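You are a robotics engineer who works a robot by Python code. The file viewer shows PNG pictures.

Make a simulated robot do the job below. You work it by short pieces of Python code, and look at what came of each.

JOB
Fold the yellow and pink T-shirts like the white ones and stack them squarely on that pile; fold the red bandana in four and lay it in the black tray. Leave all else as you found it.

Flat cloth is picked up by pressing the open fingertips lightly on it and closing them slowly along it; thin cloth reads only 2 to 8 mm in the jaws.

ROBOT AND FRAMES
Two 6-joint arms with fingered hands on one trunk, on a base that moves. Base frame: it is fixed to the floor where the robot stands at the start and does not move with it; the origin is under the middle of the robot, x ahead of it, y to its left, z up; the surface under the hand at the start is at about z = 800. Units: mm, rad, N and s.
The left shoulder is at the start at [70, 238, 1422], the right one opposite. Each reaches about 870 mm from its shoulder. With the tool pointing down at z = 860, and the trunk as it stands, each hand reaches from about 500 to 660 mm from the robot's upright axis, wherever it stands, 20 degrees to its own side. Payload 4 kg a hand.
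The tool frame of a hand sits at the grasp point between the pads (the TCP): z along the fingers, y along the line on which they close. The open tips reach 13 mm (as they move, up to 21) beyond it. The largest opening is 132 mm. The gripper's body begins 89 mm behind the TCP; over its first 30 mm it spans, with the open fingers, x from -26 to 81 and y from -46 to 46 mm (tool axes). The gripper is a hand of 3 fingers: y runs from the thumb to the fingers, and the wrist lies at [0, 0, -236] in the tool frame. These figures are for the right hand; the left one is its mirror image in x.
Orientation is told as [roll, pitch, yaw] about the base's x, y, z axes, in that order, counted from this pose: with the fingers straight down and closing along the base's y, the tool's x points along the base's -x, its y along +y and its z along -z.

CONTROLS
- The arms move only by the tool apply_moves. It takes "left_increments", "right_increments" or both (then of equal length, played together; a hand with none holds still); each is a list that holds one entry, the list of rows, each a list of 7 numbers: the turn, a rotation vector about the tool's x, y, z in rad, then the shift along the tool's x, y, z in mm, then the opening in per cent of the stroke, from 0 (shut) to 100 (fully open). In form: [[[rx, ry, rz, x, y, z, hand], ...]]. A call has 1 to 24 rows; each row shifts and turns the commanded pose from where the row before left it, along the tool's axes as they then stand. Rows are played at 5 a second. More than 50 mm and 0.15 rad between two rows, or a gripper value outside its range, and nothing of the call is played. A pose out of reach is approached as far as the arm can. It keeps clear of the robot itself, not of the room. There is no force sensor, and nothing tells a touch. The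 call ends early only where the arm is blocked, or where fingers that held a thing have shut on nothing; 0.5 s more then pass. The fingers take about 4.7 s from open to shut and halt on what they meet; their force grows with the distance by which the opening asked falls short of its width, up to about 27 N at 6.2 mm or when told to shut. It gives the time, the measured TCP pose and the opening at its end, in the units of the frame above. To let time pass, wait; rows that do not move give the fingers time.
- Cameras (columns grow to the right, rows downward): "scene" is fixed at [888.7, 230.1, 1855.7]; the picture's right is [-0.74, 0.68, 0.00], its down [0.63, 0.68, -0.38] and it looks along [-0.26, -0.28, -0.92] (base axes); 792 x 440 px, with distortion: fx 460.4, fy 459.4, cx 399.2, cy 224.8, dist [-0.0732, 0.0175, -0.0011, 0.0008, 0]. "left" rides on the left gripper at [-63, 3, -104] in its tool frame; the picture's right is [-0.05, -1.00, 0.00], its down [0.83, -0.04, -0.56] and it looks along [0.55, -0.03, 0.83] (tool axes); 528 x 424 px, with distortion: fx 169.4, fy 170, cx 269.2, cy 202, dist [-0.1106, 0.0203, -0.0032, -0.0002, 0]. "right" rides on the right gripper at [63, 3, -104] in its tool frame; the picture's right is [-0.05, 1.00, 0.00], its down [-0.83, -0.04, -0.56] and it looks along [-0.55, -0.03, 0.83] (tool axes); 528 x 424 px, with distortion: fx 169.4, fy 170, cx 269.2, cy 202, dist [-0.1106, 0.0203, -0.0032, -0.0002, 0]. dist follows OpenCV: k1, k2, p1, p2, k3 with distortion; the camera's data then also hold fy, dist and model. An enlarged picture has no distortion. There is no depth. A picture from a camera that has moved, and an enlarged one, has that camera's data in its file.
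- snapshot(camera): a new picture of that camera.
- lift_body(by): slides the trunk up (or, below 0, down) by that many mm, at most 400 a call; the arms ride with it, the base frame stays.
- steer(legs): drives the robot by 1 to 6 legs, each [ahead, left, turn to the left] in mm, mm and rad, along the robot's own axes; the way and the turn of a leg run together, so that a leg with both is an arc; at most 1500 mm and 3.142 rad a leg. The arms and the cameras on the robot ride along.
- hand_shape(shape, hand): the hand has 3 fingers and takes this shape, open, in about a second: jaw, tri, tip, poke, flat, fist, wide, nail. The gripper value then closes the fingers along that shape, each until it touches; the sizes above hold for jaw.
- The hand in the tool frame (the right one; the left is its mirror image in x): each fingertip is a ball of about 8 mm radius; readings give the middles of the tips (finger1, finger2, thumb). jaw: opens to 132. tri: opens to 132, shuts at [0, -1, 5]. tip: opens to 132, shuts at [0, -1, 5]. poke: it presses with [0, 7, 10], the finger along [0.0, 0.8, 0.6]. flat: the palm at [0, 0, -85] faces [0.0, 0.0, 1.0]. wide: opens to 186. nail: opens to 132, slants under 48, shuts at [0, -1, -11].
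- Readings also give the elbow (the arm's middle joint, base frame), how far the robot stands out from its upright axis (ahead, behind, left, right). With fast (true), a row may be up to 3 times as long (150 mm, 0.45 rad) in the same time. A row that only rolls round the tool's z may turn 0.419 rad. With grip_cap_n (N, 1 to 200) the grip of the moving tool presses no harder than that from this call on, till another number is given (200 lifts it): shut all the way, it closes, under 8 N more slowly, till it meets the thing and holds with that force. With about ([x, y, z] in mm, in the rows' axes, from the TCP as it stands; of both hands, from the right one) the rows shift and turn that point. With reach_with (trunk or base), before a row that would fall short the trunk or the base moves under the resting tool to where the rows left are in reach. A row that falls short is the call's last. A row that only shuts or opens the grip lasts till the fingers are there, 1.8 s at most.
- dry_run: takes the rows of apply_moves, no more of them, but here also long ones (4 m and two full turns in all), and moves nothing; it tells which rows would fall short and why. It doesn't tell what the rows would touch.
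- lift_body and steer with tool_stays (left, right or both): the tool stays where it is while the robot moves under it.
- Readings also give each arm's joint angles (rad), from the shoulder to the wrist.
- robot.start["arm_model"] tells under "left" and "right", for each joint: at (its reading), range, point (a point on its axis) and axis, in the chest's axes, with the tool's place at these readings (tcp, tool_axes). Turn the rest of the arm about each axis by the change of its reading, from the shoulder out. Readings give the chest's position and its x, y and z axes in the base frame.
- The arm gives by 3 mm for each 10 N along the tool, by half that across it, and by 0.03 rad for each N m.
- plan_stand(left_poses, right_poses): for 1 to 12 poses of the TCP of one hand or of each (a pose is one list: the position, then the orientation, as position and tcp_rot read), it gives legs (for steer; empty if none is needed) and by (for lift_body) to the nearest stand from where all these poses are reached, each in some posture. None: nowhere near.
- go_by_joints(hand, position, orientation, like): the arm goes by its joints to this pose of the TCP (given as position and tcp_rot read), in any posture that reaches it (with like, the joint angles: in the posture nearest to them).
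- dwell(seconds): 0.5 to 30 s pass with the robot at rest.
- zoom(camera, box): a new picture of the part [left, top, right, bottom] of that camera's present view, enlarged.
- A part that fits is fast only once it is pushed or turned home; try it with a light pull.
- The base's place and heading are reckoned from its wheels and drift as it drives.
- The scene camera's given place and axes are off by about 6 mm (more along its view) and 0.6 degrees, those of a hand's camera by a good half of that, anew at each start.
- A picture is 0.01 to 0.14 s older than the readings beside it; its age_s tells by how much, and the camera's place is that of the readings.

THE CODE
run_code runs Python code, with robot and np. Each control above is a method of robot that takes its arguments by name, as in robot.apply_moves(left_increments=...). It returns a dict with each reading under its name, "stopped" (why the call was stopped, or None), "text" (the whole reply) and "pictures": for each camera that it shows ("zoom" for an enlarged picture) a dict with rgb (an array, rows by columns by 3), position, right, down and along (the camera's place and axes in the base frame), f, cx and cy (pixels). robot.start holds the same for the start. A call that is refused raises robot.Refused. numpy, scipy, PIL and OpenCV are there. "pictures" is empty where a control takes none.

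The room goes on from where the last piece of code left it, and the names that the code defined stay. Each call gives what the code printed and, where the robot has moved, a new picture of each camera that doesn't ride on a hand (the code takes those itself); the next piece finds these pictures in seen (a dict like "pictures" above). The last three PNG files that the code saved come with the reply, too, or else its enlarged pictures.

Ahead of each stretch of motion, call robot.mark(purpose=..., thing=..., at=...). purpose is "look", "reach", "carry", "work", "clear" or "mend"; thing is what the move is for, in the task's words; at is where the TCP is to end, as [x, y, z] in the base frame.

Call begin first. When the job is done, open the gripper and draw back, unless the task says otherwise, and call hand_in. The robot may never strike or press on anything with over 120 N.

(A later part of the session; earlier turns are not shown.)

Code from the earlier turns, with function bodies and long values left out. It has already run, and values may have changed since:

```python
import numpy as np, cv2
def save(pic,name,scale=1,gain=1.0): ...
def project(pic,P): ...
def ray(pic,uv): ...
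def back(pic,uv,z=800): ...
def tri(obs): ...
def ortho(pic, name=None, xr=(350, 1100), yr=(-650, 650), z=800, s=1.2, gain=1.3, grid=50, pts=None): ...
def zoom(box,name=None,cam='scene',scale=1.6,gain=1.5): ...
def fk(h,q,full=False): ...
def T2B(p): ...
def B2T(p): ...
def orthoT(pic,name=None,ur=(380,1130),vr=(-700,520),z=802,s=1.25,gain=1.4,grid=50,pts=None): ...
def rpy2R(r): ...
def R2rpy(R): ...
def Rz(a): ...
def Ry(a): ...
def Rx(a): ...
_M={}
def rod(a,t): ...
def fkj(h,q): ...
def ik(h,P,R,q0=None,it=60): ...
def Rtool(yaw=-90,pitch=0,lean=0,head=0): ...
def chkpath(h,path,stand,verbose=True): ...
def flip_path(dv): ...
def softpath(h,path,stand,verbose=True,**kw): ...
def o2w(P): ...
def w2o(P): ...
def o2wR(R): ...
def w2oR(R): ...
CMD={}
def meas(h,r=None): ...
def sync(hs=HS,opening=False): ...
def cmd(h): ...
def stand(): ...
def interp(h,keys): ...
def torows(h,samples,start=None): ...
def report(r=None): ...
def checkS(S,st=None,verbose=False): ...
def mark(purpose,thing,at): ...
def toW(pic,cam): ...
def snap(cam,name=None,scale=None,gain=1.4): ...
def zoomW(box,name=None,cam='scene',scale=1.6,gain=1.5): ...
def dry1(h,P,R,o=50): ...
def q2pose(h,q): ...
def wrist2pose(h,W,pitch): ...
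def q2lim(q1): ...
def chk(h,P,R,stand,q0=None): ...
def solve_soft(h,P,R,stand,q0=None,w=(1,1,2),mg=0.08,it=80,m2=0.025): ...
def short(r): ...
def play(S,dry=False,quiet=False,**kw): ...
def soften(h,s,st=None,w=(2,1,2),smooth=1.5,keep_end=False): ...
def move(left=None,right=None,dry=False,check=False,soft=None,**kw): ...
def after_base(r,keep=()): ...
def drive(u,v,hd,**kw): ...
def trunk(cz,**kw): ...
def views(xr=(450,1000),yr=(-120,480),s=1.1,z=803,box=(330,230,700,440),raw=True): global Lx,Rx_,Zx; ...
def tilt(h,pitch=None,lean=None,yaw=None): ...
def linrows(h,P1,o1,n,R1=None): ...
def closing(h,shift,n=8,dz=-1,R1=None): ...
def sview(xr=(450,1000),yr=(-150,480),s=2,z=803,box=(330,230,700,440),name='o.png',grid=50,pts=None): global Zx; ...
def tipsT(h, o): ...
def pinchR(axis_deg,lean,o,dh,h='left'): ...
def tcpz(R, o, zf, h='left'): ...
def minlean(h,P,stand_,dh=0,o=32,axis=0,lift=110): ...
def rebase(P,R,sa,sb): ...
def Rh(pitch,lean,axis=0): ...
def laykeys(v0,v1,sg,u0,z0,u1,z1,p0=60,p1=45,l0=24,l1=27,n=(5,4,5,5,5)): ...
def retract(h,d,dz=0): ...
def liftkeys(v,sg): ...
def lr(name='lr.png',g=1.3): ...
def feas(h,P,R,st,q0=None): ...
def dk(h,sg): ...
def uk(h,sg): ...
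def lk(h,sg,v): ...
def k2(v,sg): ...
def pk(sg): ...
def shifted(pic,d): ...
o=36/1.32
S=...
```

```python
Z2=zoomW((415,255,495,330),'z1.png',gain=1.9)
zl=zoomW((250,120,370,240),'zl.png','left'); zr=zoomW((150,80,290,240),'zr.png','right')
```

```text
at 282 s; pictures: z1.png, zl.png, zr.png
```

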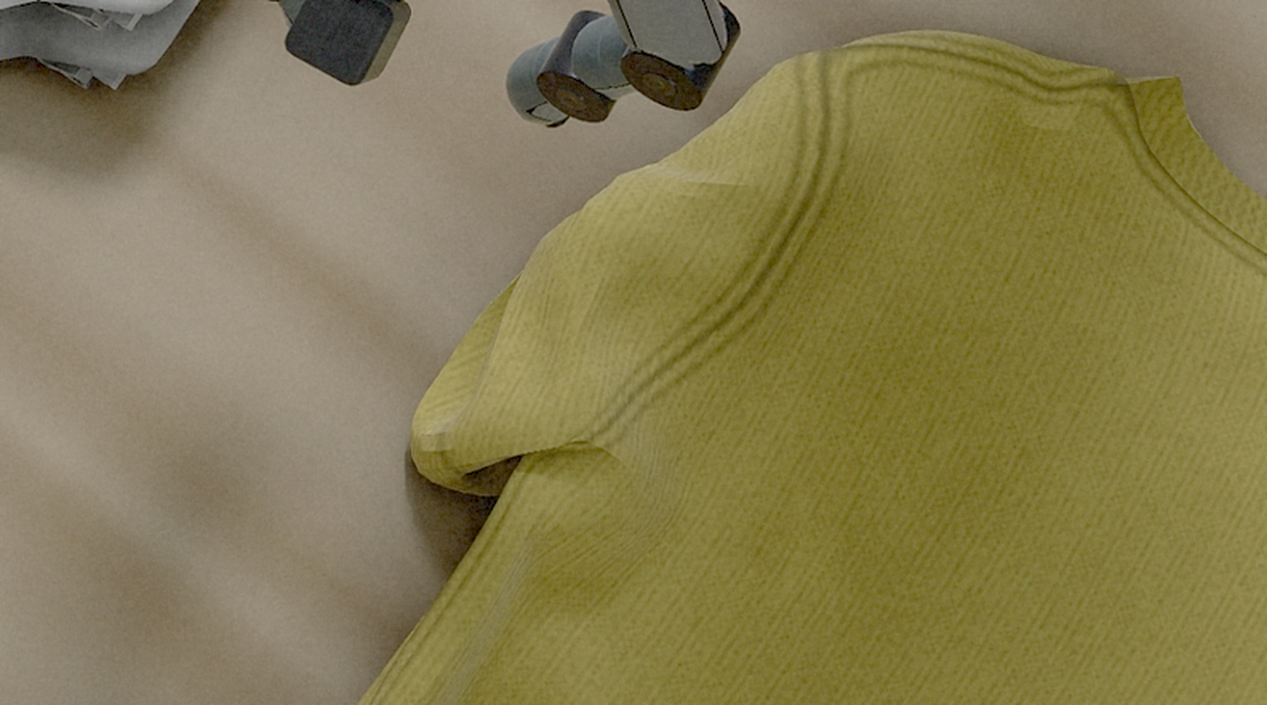

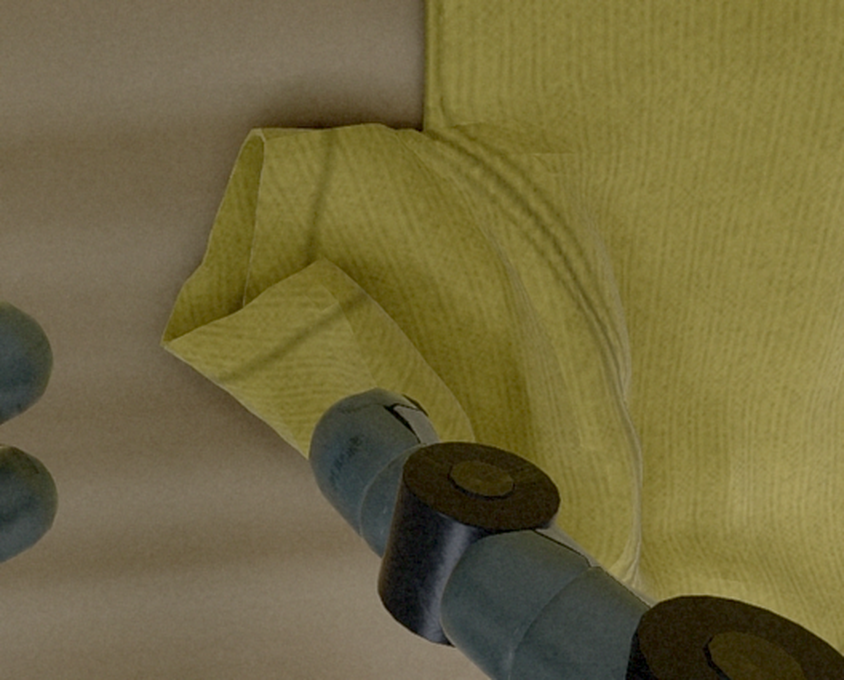

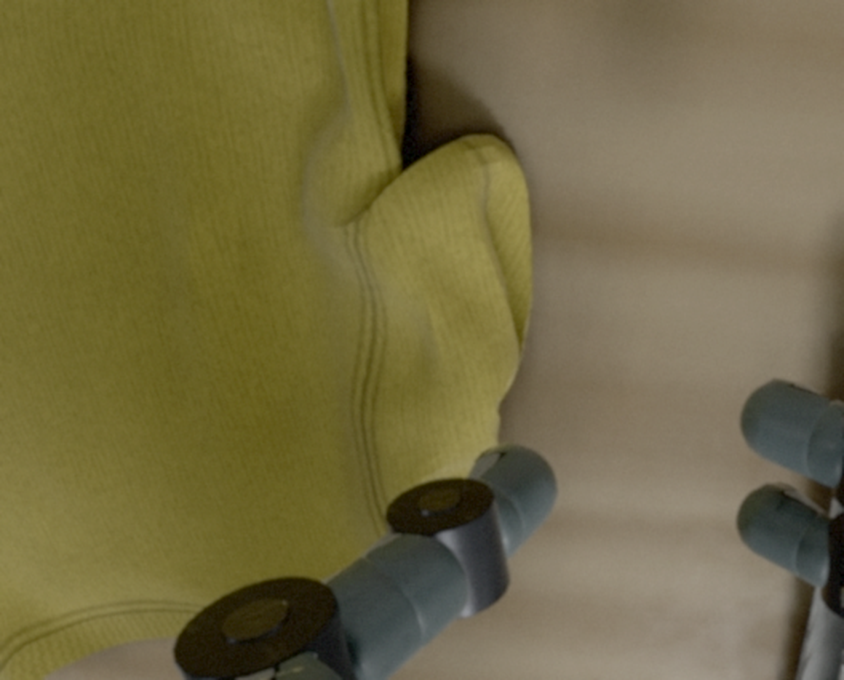

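```python
RL,pl=pinchR(108,0,34,-2,'left'); RR,pr=pinchR(-90,0,34,-2,'right')
PL=np.array([597,346,tcpz(RL,34,806.5,'left')]); PR=np.array([628,-4,tcpz(RR,34,810,'right')])
o=34/1.32
mark('reach','yellow T-shirt',PL)
S=move(left=[(7,PL,RL,o)],right=[(7,PR,RR,o)],soft=True,check=True)
for h in S:
    P,R,_=S[h][-1]; print(P+tipsT(h,34)@R.T)
play(S)
Lx=snap('left');Rx_=snap('right');Zx=zoomW((400,240,640,410),'z1.png'); lr()
```

```text
left rows 7 max step 17.1 0.09 max dq 0.09 margin (np.float64(0.07), 6, [0.2, -0.09, 0.0, 1.33, -0.08, -1.53, 1.91])
right rows 7 max step 18.3 0.057 max dq 0.11 margin (np.float64(0.03), 5, [0.37, -0.14, 0.0, 1.11, -0.07, -1.56, 1.62])
[[577.82 366.21 812.5 ]
 [600.64 373.63 812.5 ]
 [604.95 321.53 814.5 ]]
[[639.14 -28.9  813.55]
 [615.32 -28.9  816.43]
 [627.73  21.85 819.1 ]]
l [596.6 345.6 817.5] err [-0.4 -0.4 -0.3] rot [ 0. -0. -0.] open 34.0 tips [[-11.6, 25.3, 4.9], [13.0, 25.9, 4.5], [-0.1, -25.8, 4.1]]
r [627.6  -4.2 821.6] err [-0.4 -0.2  0.3] rot [-0. -0.  0.] open 34.0 tips [[12.2, 25.5, 4.6], [-12.0, 24.7, 4.7], [-0.1, -25.5, 3.7]]
stand [ 121.1  149.8    0.  1401.9] t 284.1 stopped None
at 284 s; pictures: scene, z1.png, lr.png
```

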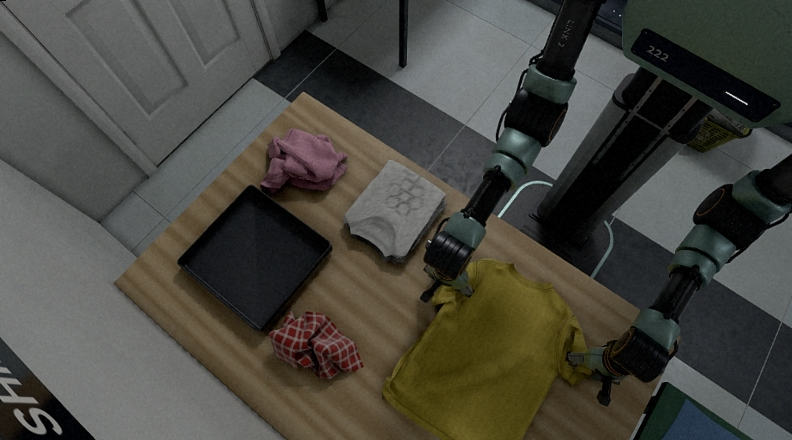

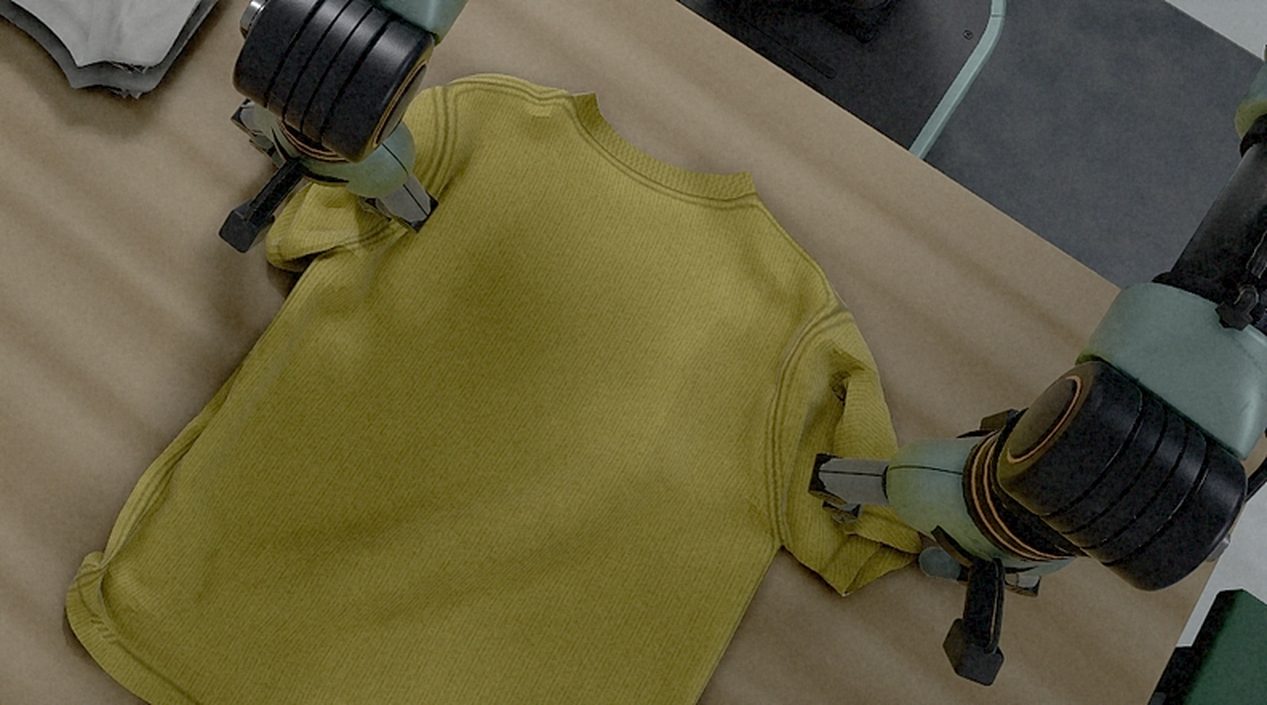

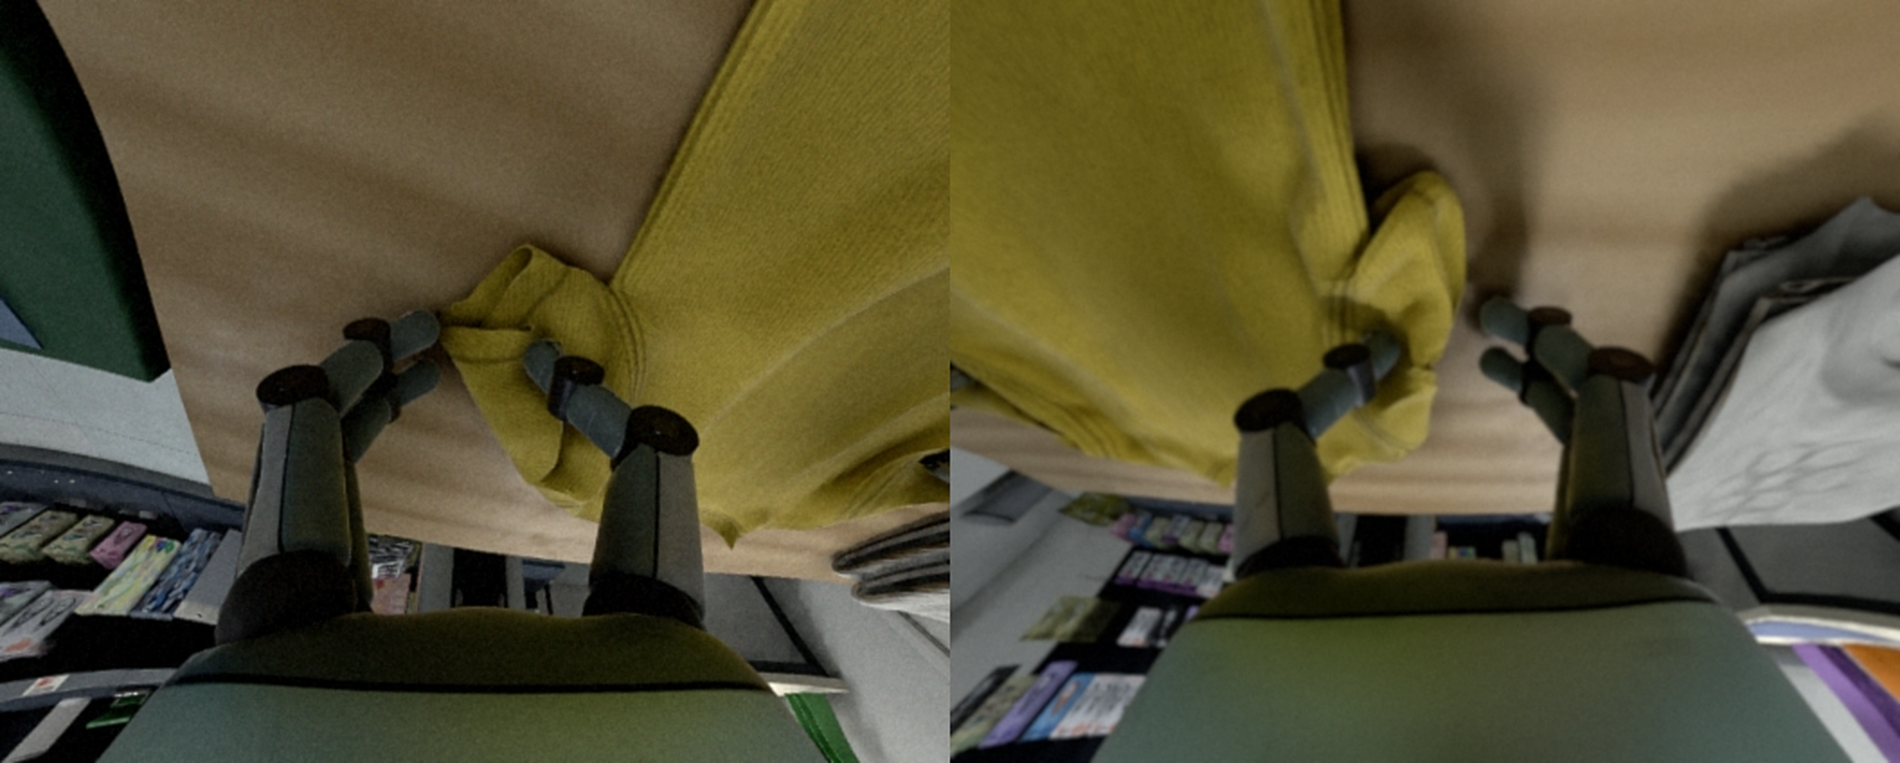

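```python
S={'left':closing('left',(0,0),7,dz=0),'right':closing('right',(0,6),7,dz=0)}
checkS(S); play(S)
mark('work','yellow T-shirt',(585,392,885))
S=move(left=[(8,(585,385,880),Rh(-8,-5,100),0)],right=[(8,(612,-8,895),Rh(-8,5,-90),0)],soft=True,check=True); play(S)
Lx=snap('left');Rx_=snap('right');Zx=zoomW((390,230,650,420),'z1.png'); lr()
```

```text
left rows 9 max step 0.0 0.0 max dq 0 margin (np.float64(0.07), 8, [0.2, -0.09, 0.0, 1.33, -0.08, -1.53, 1.91])
right rows 9 max step 0.9 0.0 max dq 0.0 margin (np.float64(0.02), 5, [0.43, -0.15, 0.0, 1.0, -0.08, -1.55, 1.65])
l [596.5 345.5 817.4] err [-0.5 -0.5 -0.4] rot [ 0. -0. -0.] open 4.6 tips [[-11.7, 6.3, 2.7], [12.1, 8.3, 3.4], [0.3, -4.8, 1.5]]
r [627.1   1.6 821.2] err [-0.9 -0.4 -0.1] rot [-0. -0.  0.] open 4.6 tips [[12.3, 6.5, 4.0], [-12.0, 5.9, 2.8], [0.5, -4.3, 0.2]]
stand [ 121.1  149.8    0.  1401.9] t 287.0 stopped None
left rows 8 max step 12.2 0.034 max dq 0.06 margin (np.float64(0.08), 0, [0.18, -0.08, 0.0, 1.37, -0.06, -1.54, 1.89])
right rows 8 max step 12.5 0.044 max dq 0.11 margin (np.float64(0.03), 2, [0.35, -0.13, 0.0, 1.2, -0.01, -1.64, 1.63])
l [584.6 384.6 880.1] err [-0.4 -0.4  0.1] rot [-0.  0. -0.] open 4.6 tips [[-11.7, 6.3, 2.7], [12.1, 8.3, 3.4], [0.3, -4.8, 1.5]]
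r [610.6  -8.2 894.9] err [-1.4 -0.2 -0.1] rot [-0.  0. -0.] open 3.8 tips [[12.3, 6.5, 4.0], [-12.2, 5.7, 3.7], [0.1, -2.8, 1.5]]
stand [ 121.1  149.8    0.  1401.9] t 289.3 stopped None
at 290 s; pictures: scene, z1.png, lr.png
```

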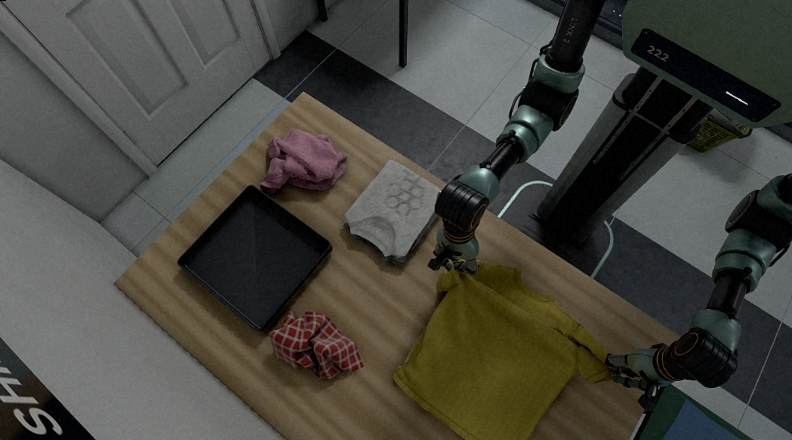

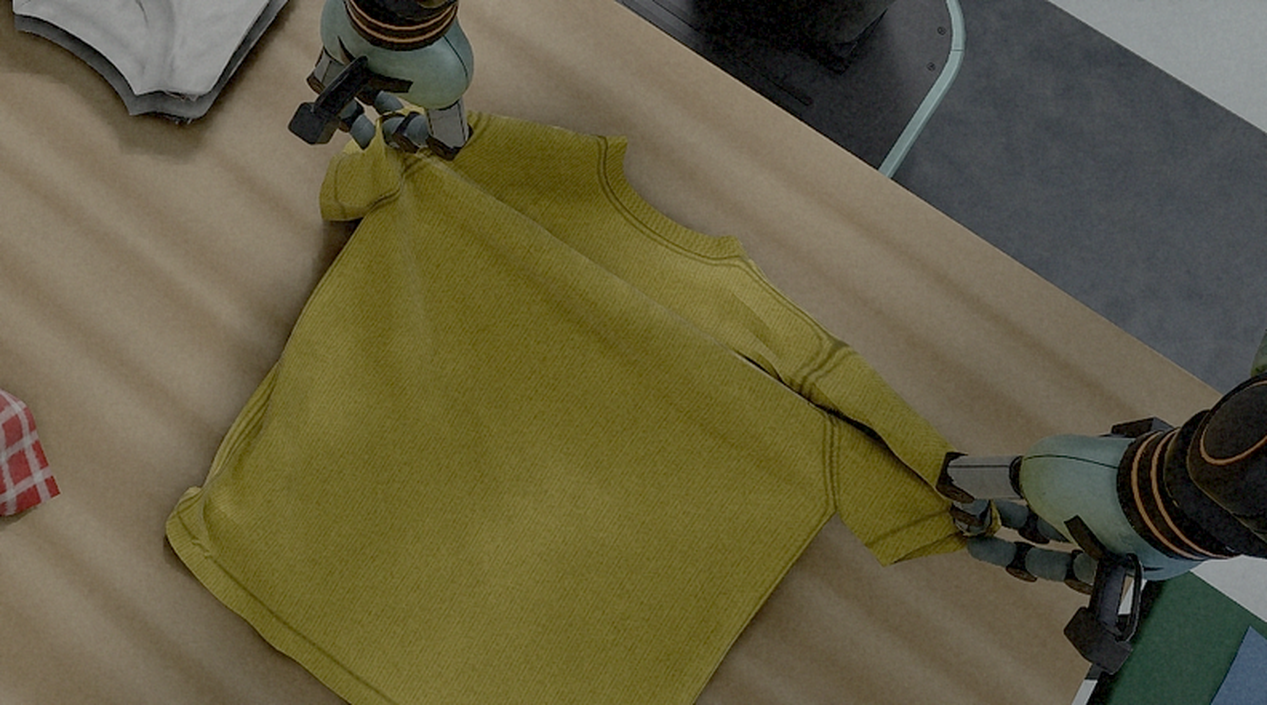

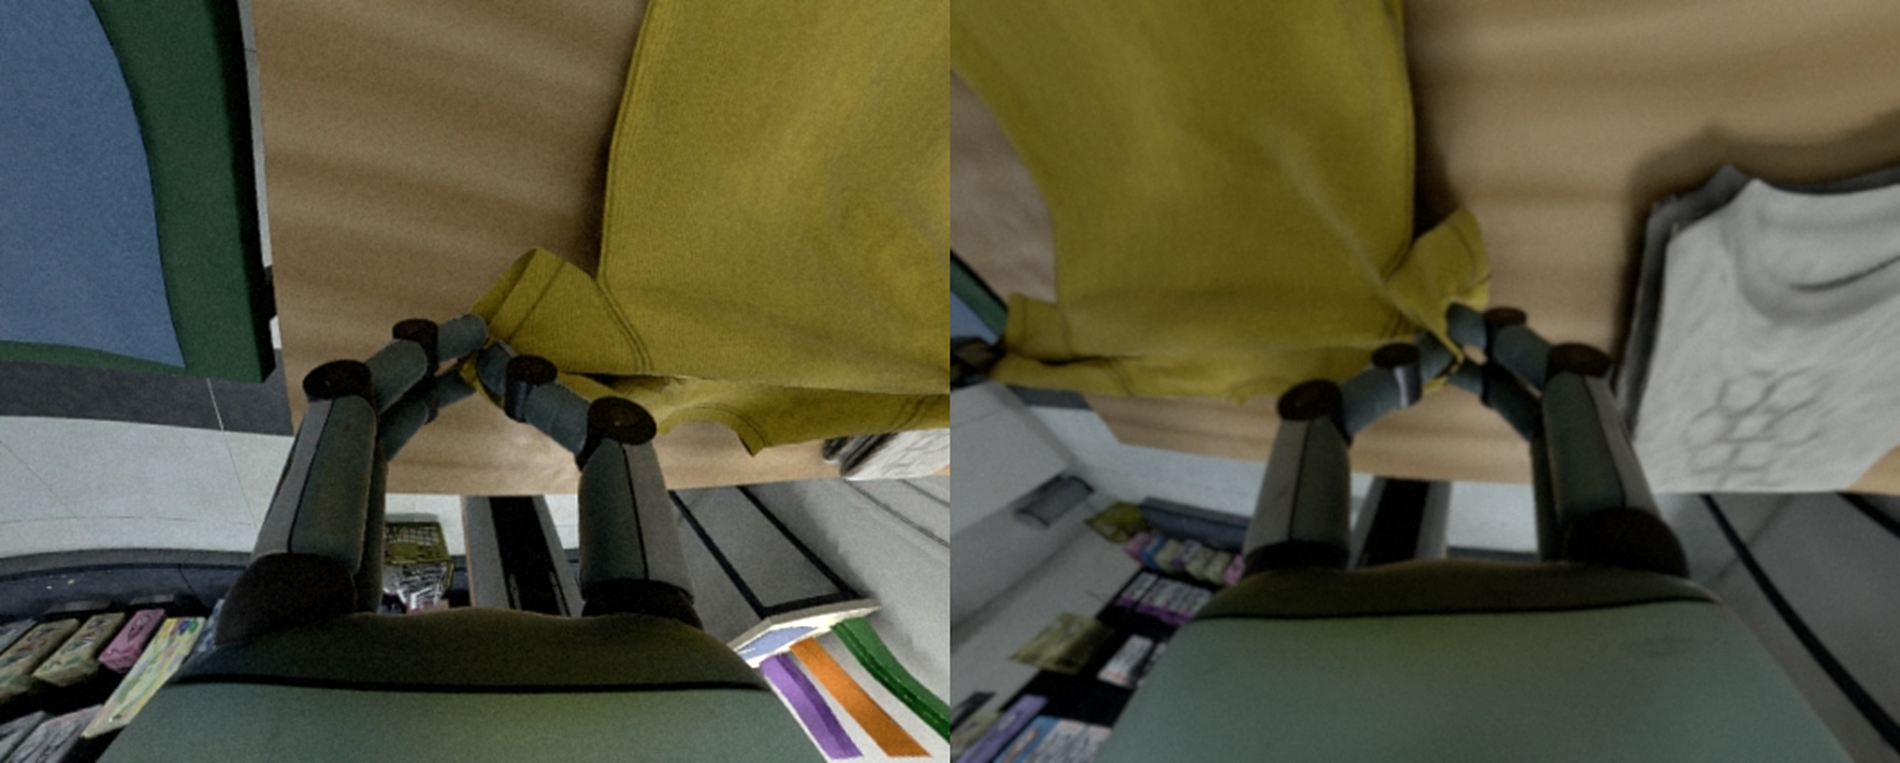

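```python
S=move(left=[(7,(585,408,822),Rh(-10,-5,95),0)],right=[(4,(612,6,868),Rh(-10,8,-90),0),(3,(612,26,830),Rh(-12,8,-90),0),(3,(612,28,832),None,24),(4,(612,5,905),Rh(-5,8,-90),26)],soft=True,check=True); play(S)
views(xr=(440,960),yr=(-110,450),s=1.3,z=806,box=(380,220,660,440))
```

```text
left rows 7 max step 11.8 0.018 max dq 0.04 margin (np.float64(0.25), 0, [0.07, 0.09, 0.0, 1.66, 0.22, -1.62, 1.77])
right rows 14 max step 25.6 0.03 max dq 0.09 margin (np.float64(0.03), 12, [0.19, -0.13, 0.0, 1.55, 0.09, -1.67, 1.61])
l [585.2 408.2 821.8] err [ 0.2  0.2 -0.2] rot [-0. -0.  0.] open 4.6 tips [[-11.7, 6.3, 2.7], [12.1, 8.3, 3.4], [0.3, -4.8, 1.5]]
r [610.9   4.9 905.9] err [-1.1 -0.1  0.9] rot [ 0. -0.  0.] open 33.5 tips [[11.7, 25.3, 5.0], [-12.1, 25.2, 5.2], [0.0, -25.8, 4.2]]
stand [ 121.1  149.8    0.  1401.9] t 293.0 stopped None
at 293 s; pictures: scene, l.png, z1.png, o.png
```

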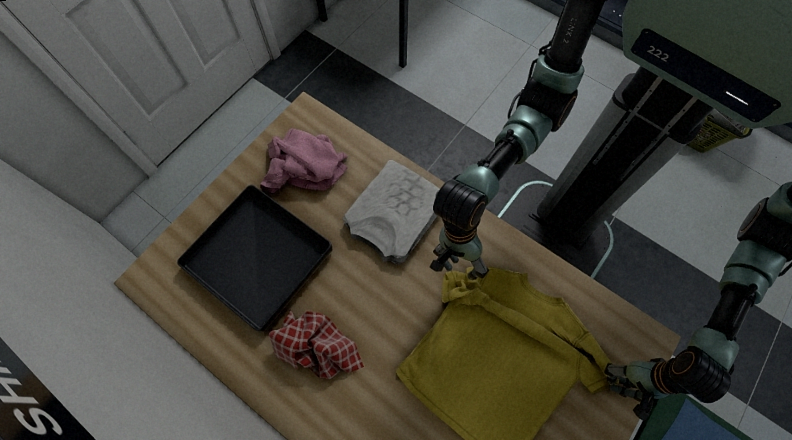

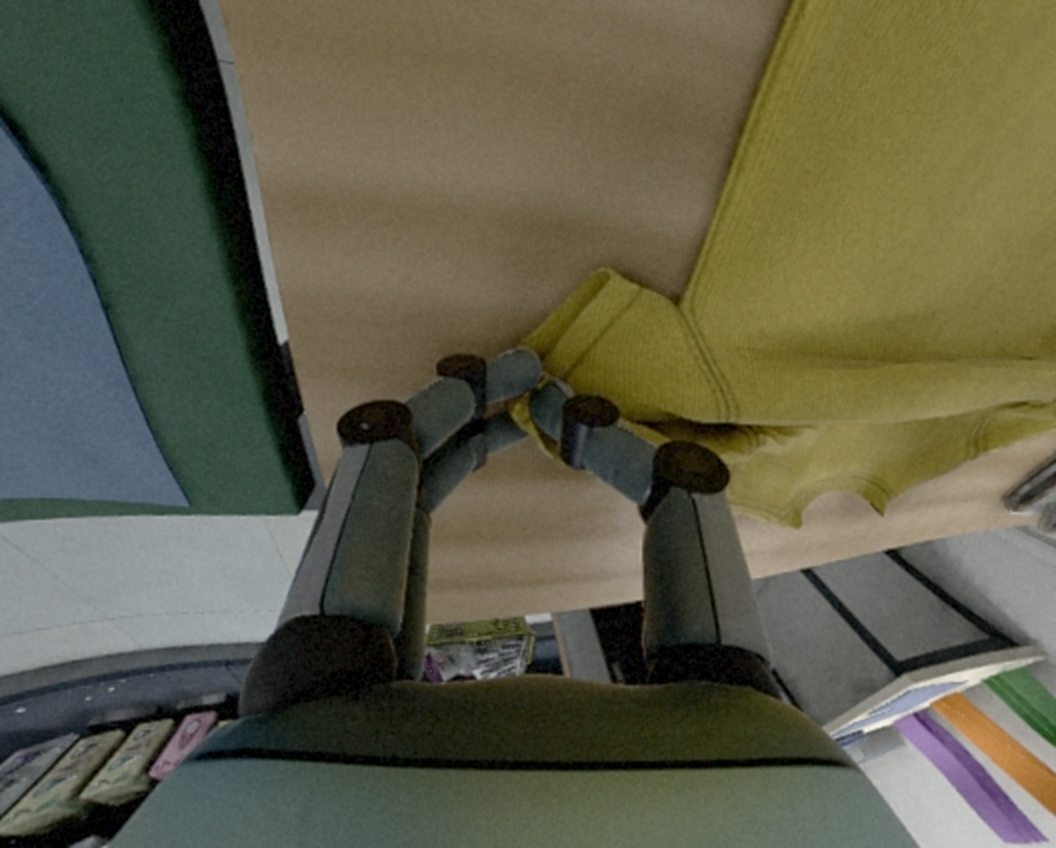

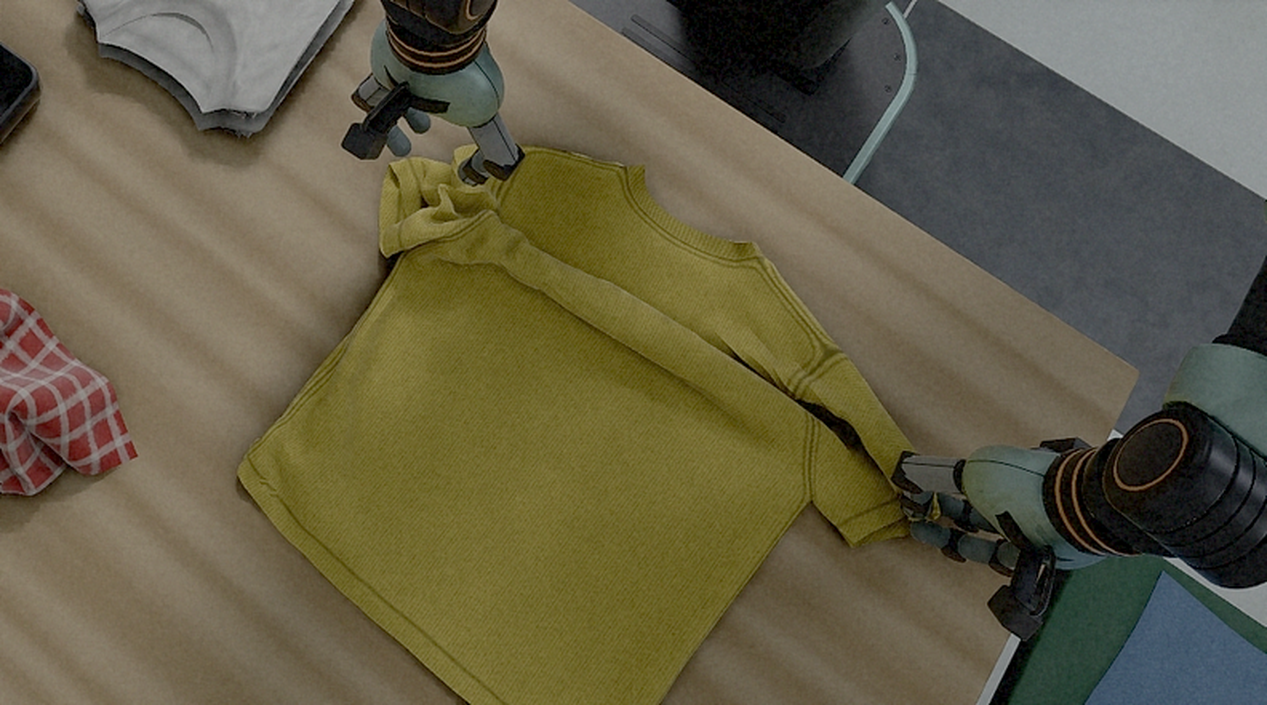

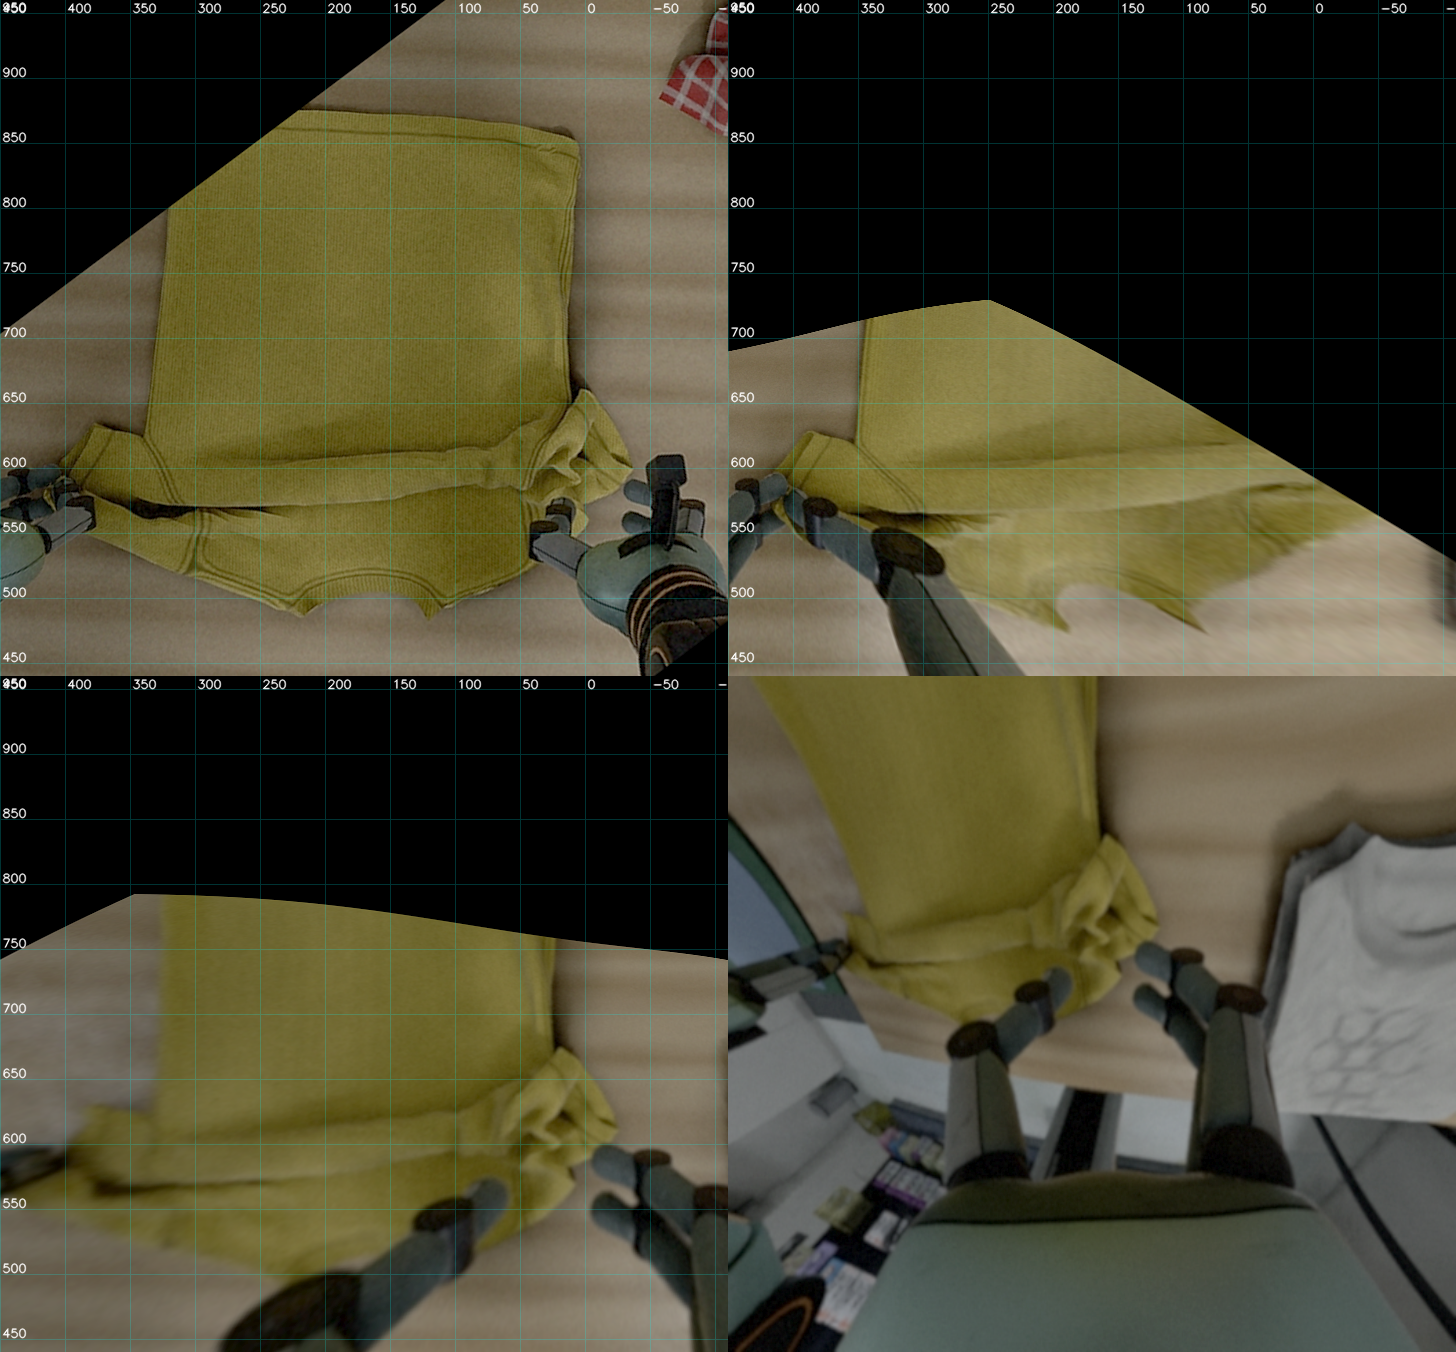

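```python
Z2=zoomW((430,255,500,315),'z1.png',gain=1.9)
zr=zoomW((200,100,340,240),'zr.png','right')
```

```text
at 293 s; pictures: z1.png, zr.png
```

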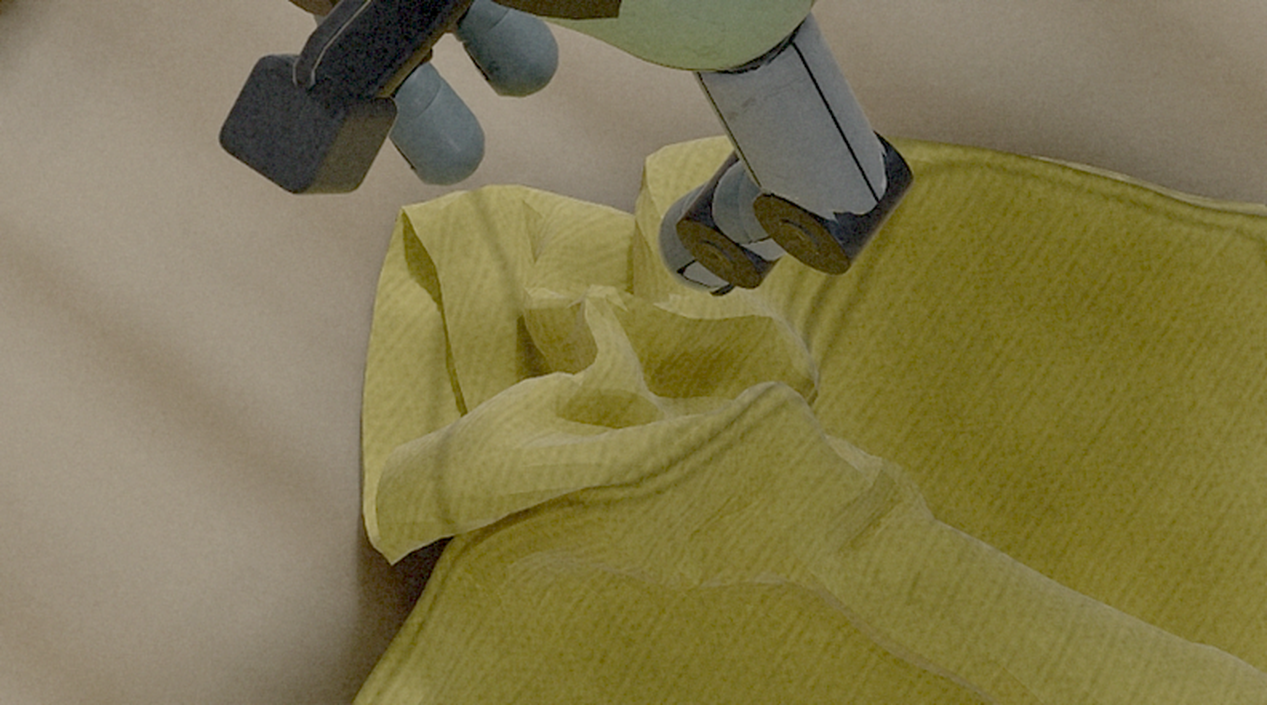

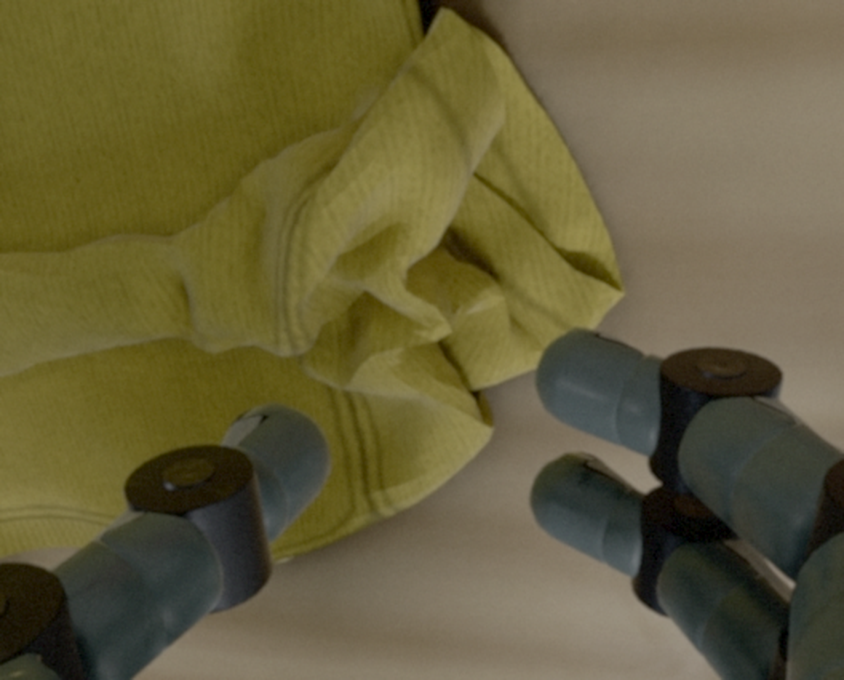

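```python
RR,pr=pinchR(-90,0,26,0,'right'); PR=np.array([607,-15,tcpz(RR,26,801.5,'right')]); o=26/1.32
mark('reach','yellow T-shirt',PR)
S=move(right=[(7,PR,RR,o)],soft=True,check=True)
P,R,_=S['right'][-1]; print(P+tipsT('right',26)@R.T)
S['right']+=[(P+np.array([0,2,-1])*t,R,o*(1-t)) for t in np.arange(1,7)/6]; S['right']+=[S['right'][-1]]*2
play(S)
mark('work','yellow T-shirt',(440,-58,824))
S=move(left=[(8,(552,428,823),Rh(-14,-3,105),0)],right=[(8,(552,-55,823),Rh(-14,3,-105),0)],soft=True,check=True); play(S)
views(xr=(400,920),yr=(-110,450),s=1.3,z=806,box=(380,200,660,440))
```

```text
right rows 7 max step 17.6 0.039 max dq 0.08 margin (np.float64(0.03), 2, [0.23, -0.13, 0.0, 1.43, 0.03, -1.66, 1.6])
[[618.42 -35.91 806.64]
 [594.48 -35.81 808.39]
 [606.92   6.88 811.56]]
l [584.9 408.5 821.9] err [-0.1  0.5 -0.1] rot [-0. -0.  0.] open 4.6 tips [[-11.7, 6.3, 2.7], [12.1, 8.3, 3.4], [0.3, -4.8, 1.5]]
r [606.2 -13.1 814.1] err [-0.8 -0.1  1.2] rot [ 0. -0.  0.] open 1.9 tips [[11.9, 5.0, 3.3], [-11.6, 2.1, 3.2], [-0.3, -0.4, -1.0]]
stand [ 121.1  149.8    0.  1401.9] t 296.9 stopped None
left rows 8 max step 6.3 0.03 max dq 0.03 margin (np.float64(0.32), 0, [0.07, 0.16, 0.0, 1.47, 0.34, -1.45, 1.65])
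right rows 8 max step 11.5 0.058 max dq 0.07 margin (np.float64(0.04), 0, [0.27, -0.12, 0.0, 1.21, -0.04, -1.55, 1.63])
STOPPED time: 298.8
left_position: [468.1, 520.3, 823.1]
left_tcp_rot: [-0.236, -0.059, 0.438]
left_opening: 4.6
left_shape: jaw
left_fingertips: [[-11.7, 6.3, 2.7], [12.1, 8.3, 3.4], [0.3, -4.8, 1.5]]
left_joint angles: [-0.017, 0.255, 0.0, 1.559, 0.471, -1.426, 1.794]
left_elbow: [124.0, 498.0, 1092.0]
right_position: [556.1, 51.3, 822.4]
right_tcp_rot: [-0.225, 0.047, 3.074]
right_opening: 0.0
right_shape: jaw
right_fingertips: [[11.5, -0.5, 2.1], [-12.5, 2.2, 3.2], [-0.2, 2.1, -0.6]]
right_joint angles: [-0.01, 0.031, 0.0, 1.587, 0.241, -1.473, 1.81]
right_elbow: [230.0, -59.0, 1082.0]
left joints allow a turn about the tool's z of: [4.712, -1.222]
right joints allow a turn about the tool's z of: [1.047, -4.712]
trunk travel left (down, up): [-848.0, 92.0]
robot x, y, heading: [91.8, 169.3, 0.183]
stands out: [510.0, 260.0, 380.0, 300.0]
chest position: [91.3, 167.8, 1401.9]
chest axes: [[0.9828, 0.1845, -0.0012], [-0.1845, 0.9828, -0.0002], [0.0012, 0.0004, 1.0]]
stopped in row 7 (right hand): the held thing left the tool; the commanded pose is now the measured one
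l [555.  426.4 823.1] err [ 3.  -1.6  0.1] rot [ 0.01 -0.01 -0.02] open 4.6 tips [[-11.7, 6.3, 2.7], [12.1, 8.3, 3.4], [0.3, -4.8, 1.5]]
r [556.1 -50.8 822.4] err [ 4.1  4.2 -0.6] rot [-0.02  0.01  0.02] open 0.0 tips [[11.5, -0.5, 2.1], [-12.5, 2.2, 3.2], [-0.2, 2.1, -0.6]]
stand [ 121.1  149.8    0.  1401.9] t 298.8 stopped stopped in row 7 (right hand): the held thing left the tool; the commanded pose is now the measured one
Traceback (most recent call last):
  File "code110", line 9, in <module>
    S=move(left=[(8,(552,428,823),Rh(-14,-3,105),0)],right=[(8,(552,-55,823),Rh(-14,3,-105),0)],soft=True,check=True); play(S)
                                                                                                                       ~~~~^^^
  File "code16", line 17, in play
    print('STOPPED',r['text']); report(); sync(); raise RuntimeError('stopped')
                                                  ^^^^^^^^^^^^^^^^^^^^^^^^^^^^^
RuntimeError: stopped
at 299 s; pictures: scene
```

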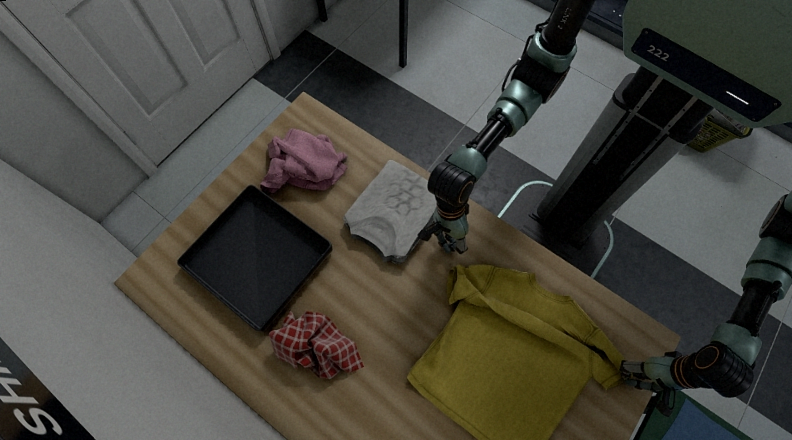

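```python
print(CMD['left'][2],CMD['right'][2])
views(xr=(400,920),yr=(-110,450),s=1.3,z=806,box=(380,200,660,440))
```

```text
0.0 0.0
at 300 s; pictures: l.png, z1.png, o.png
```

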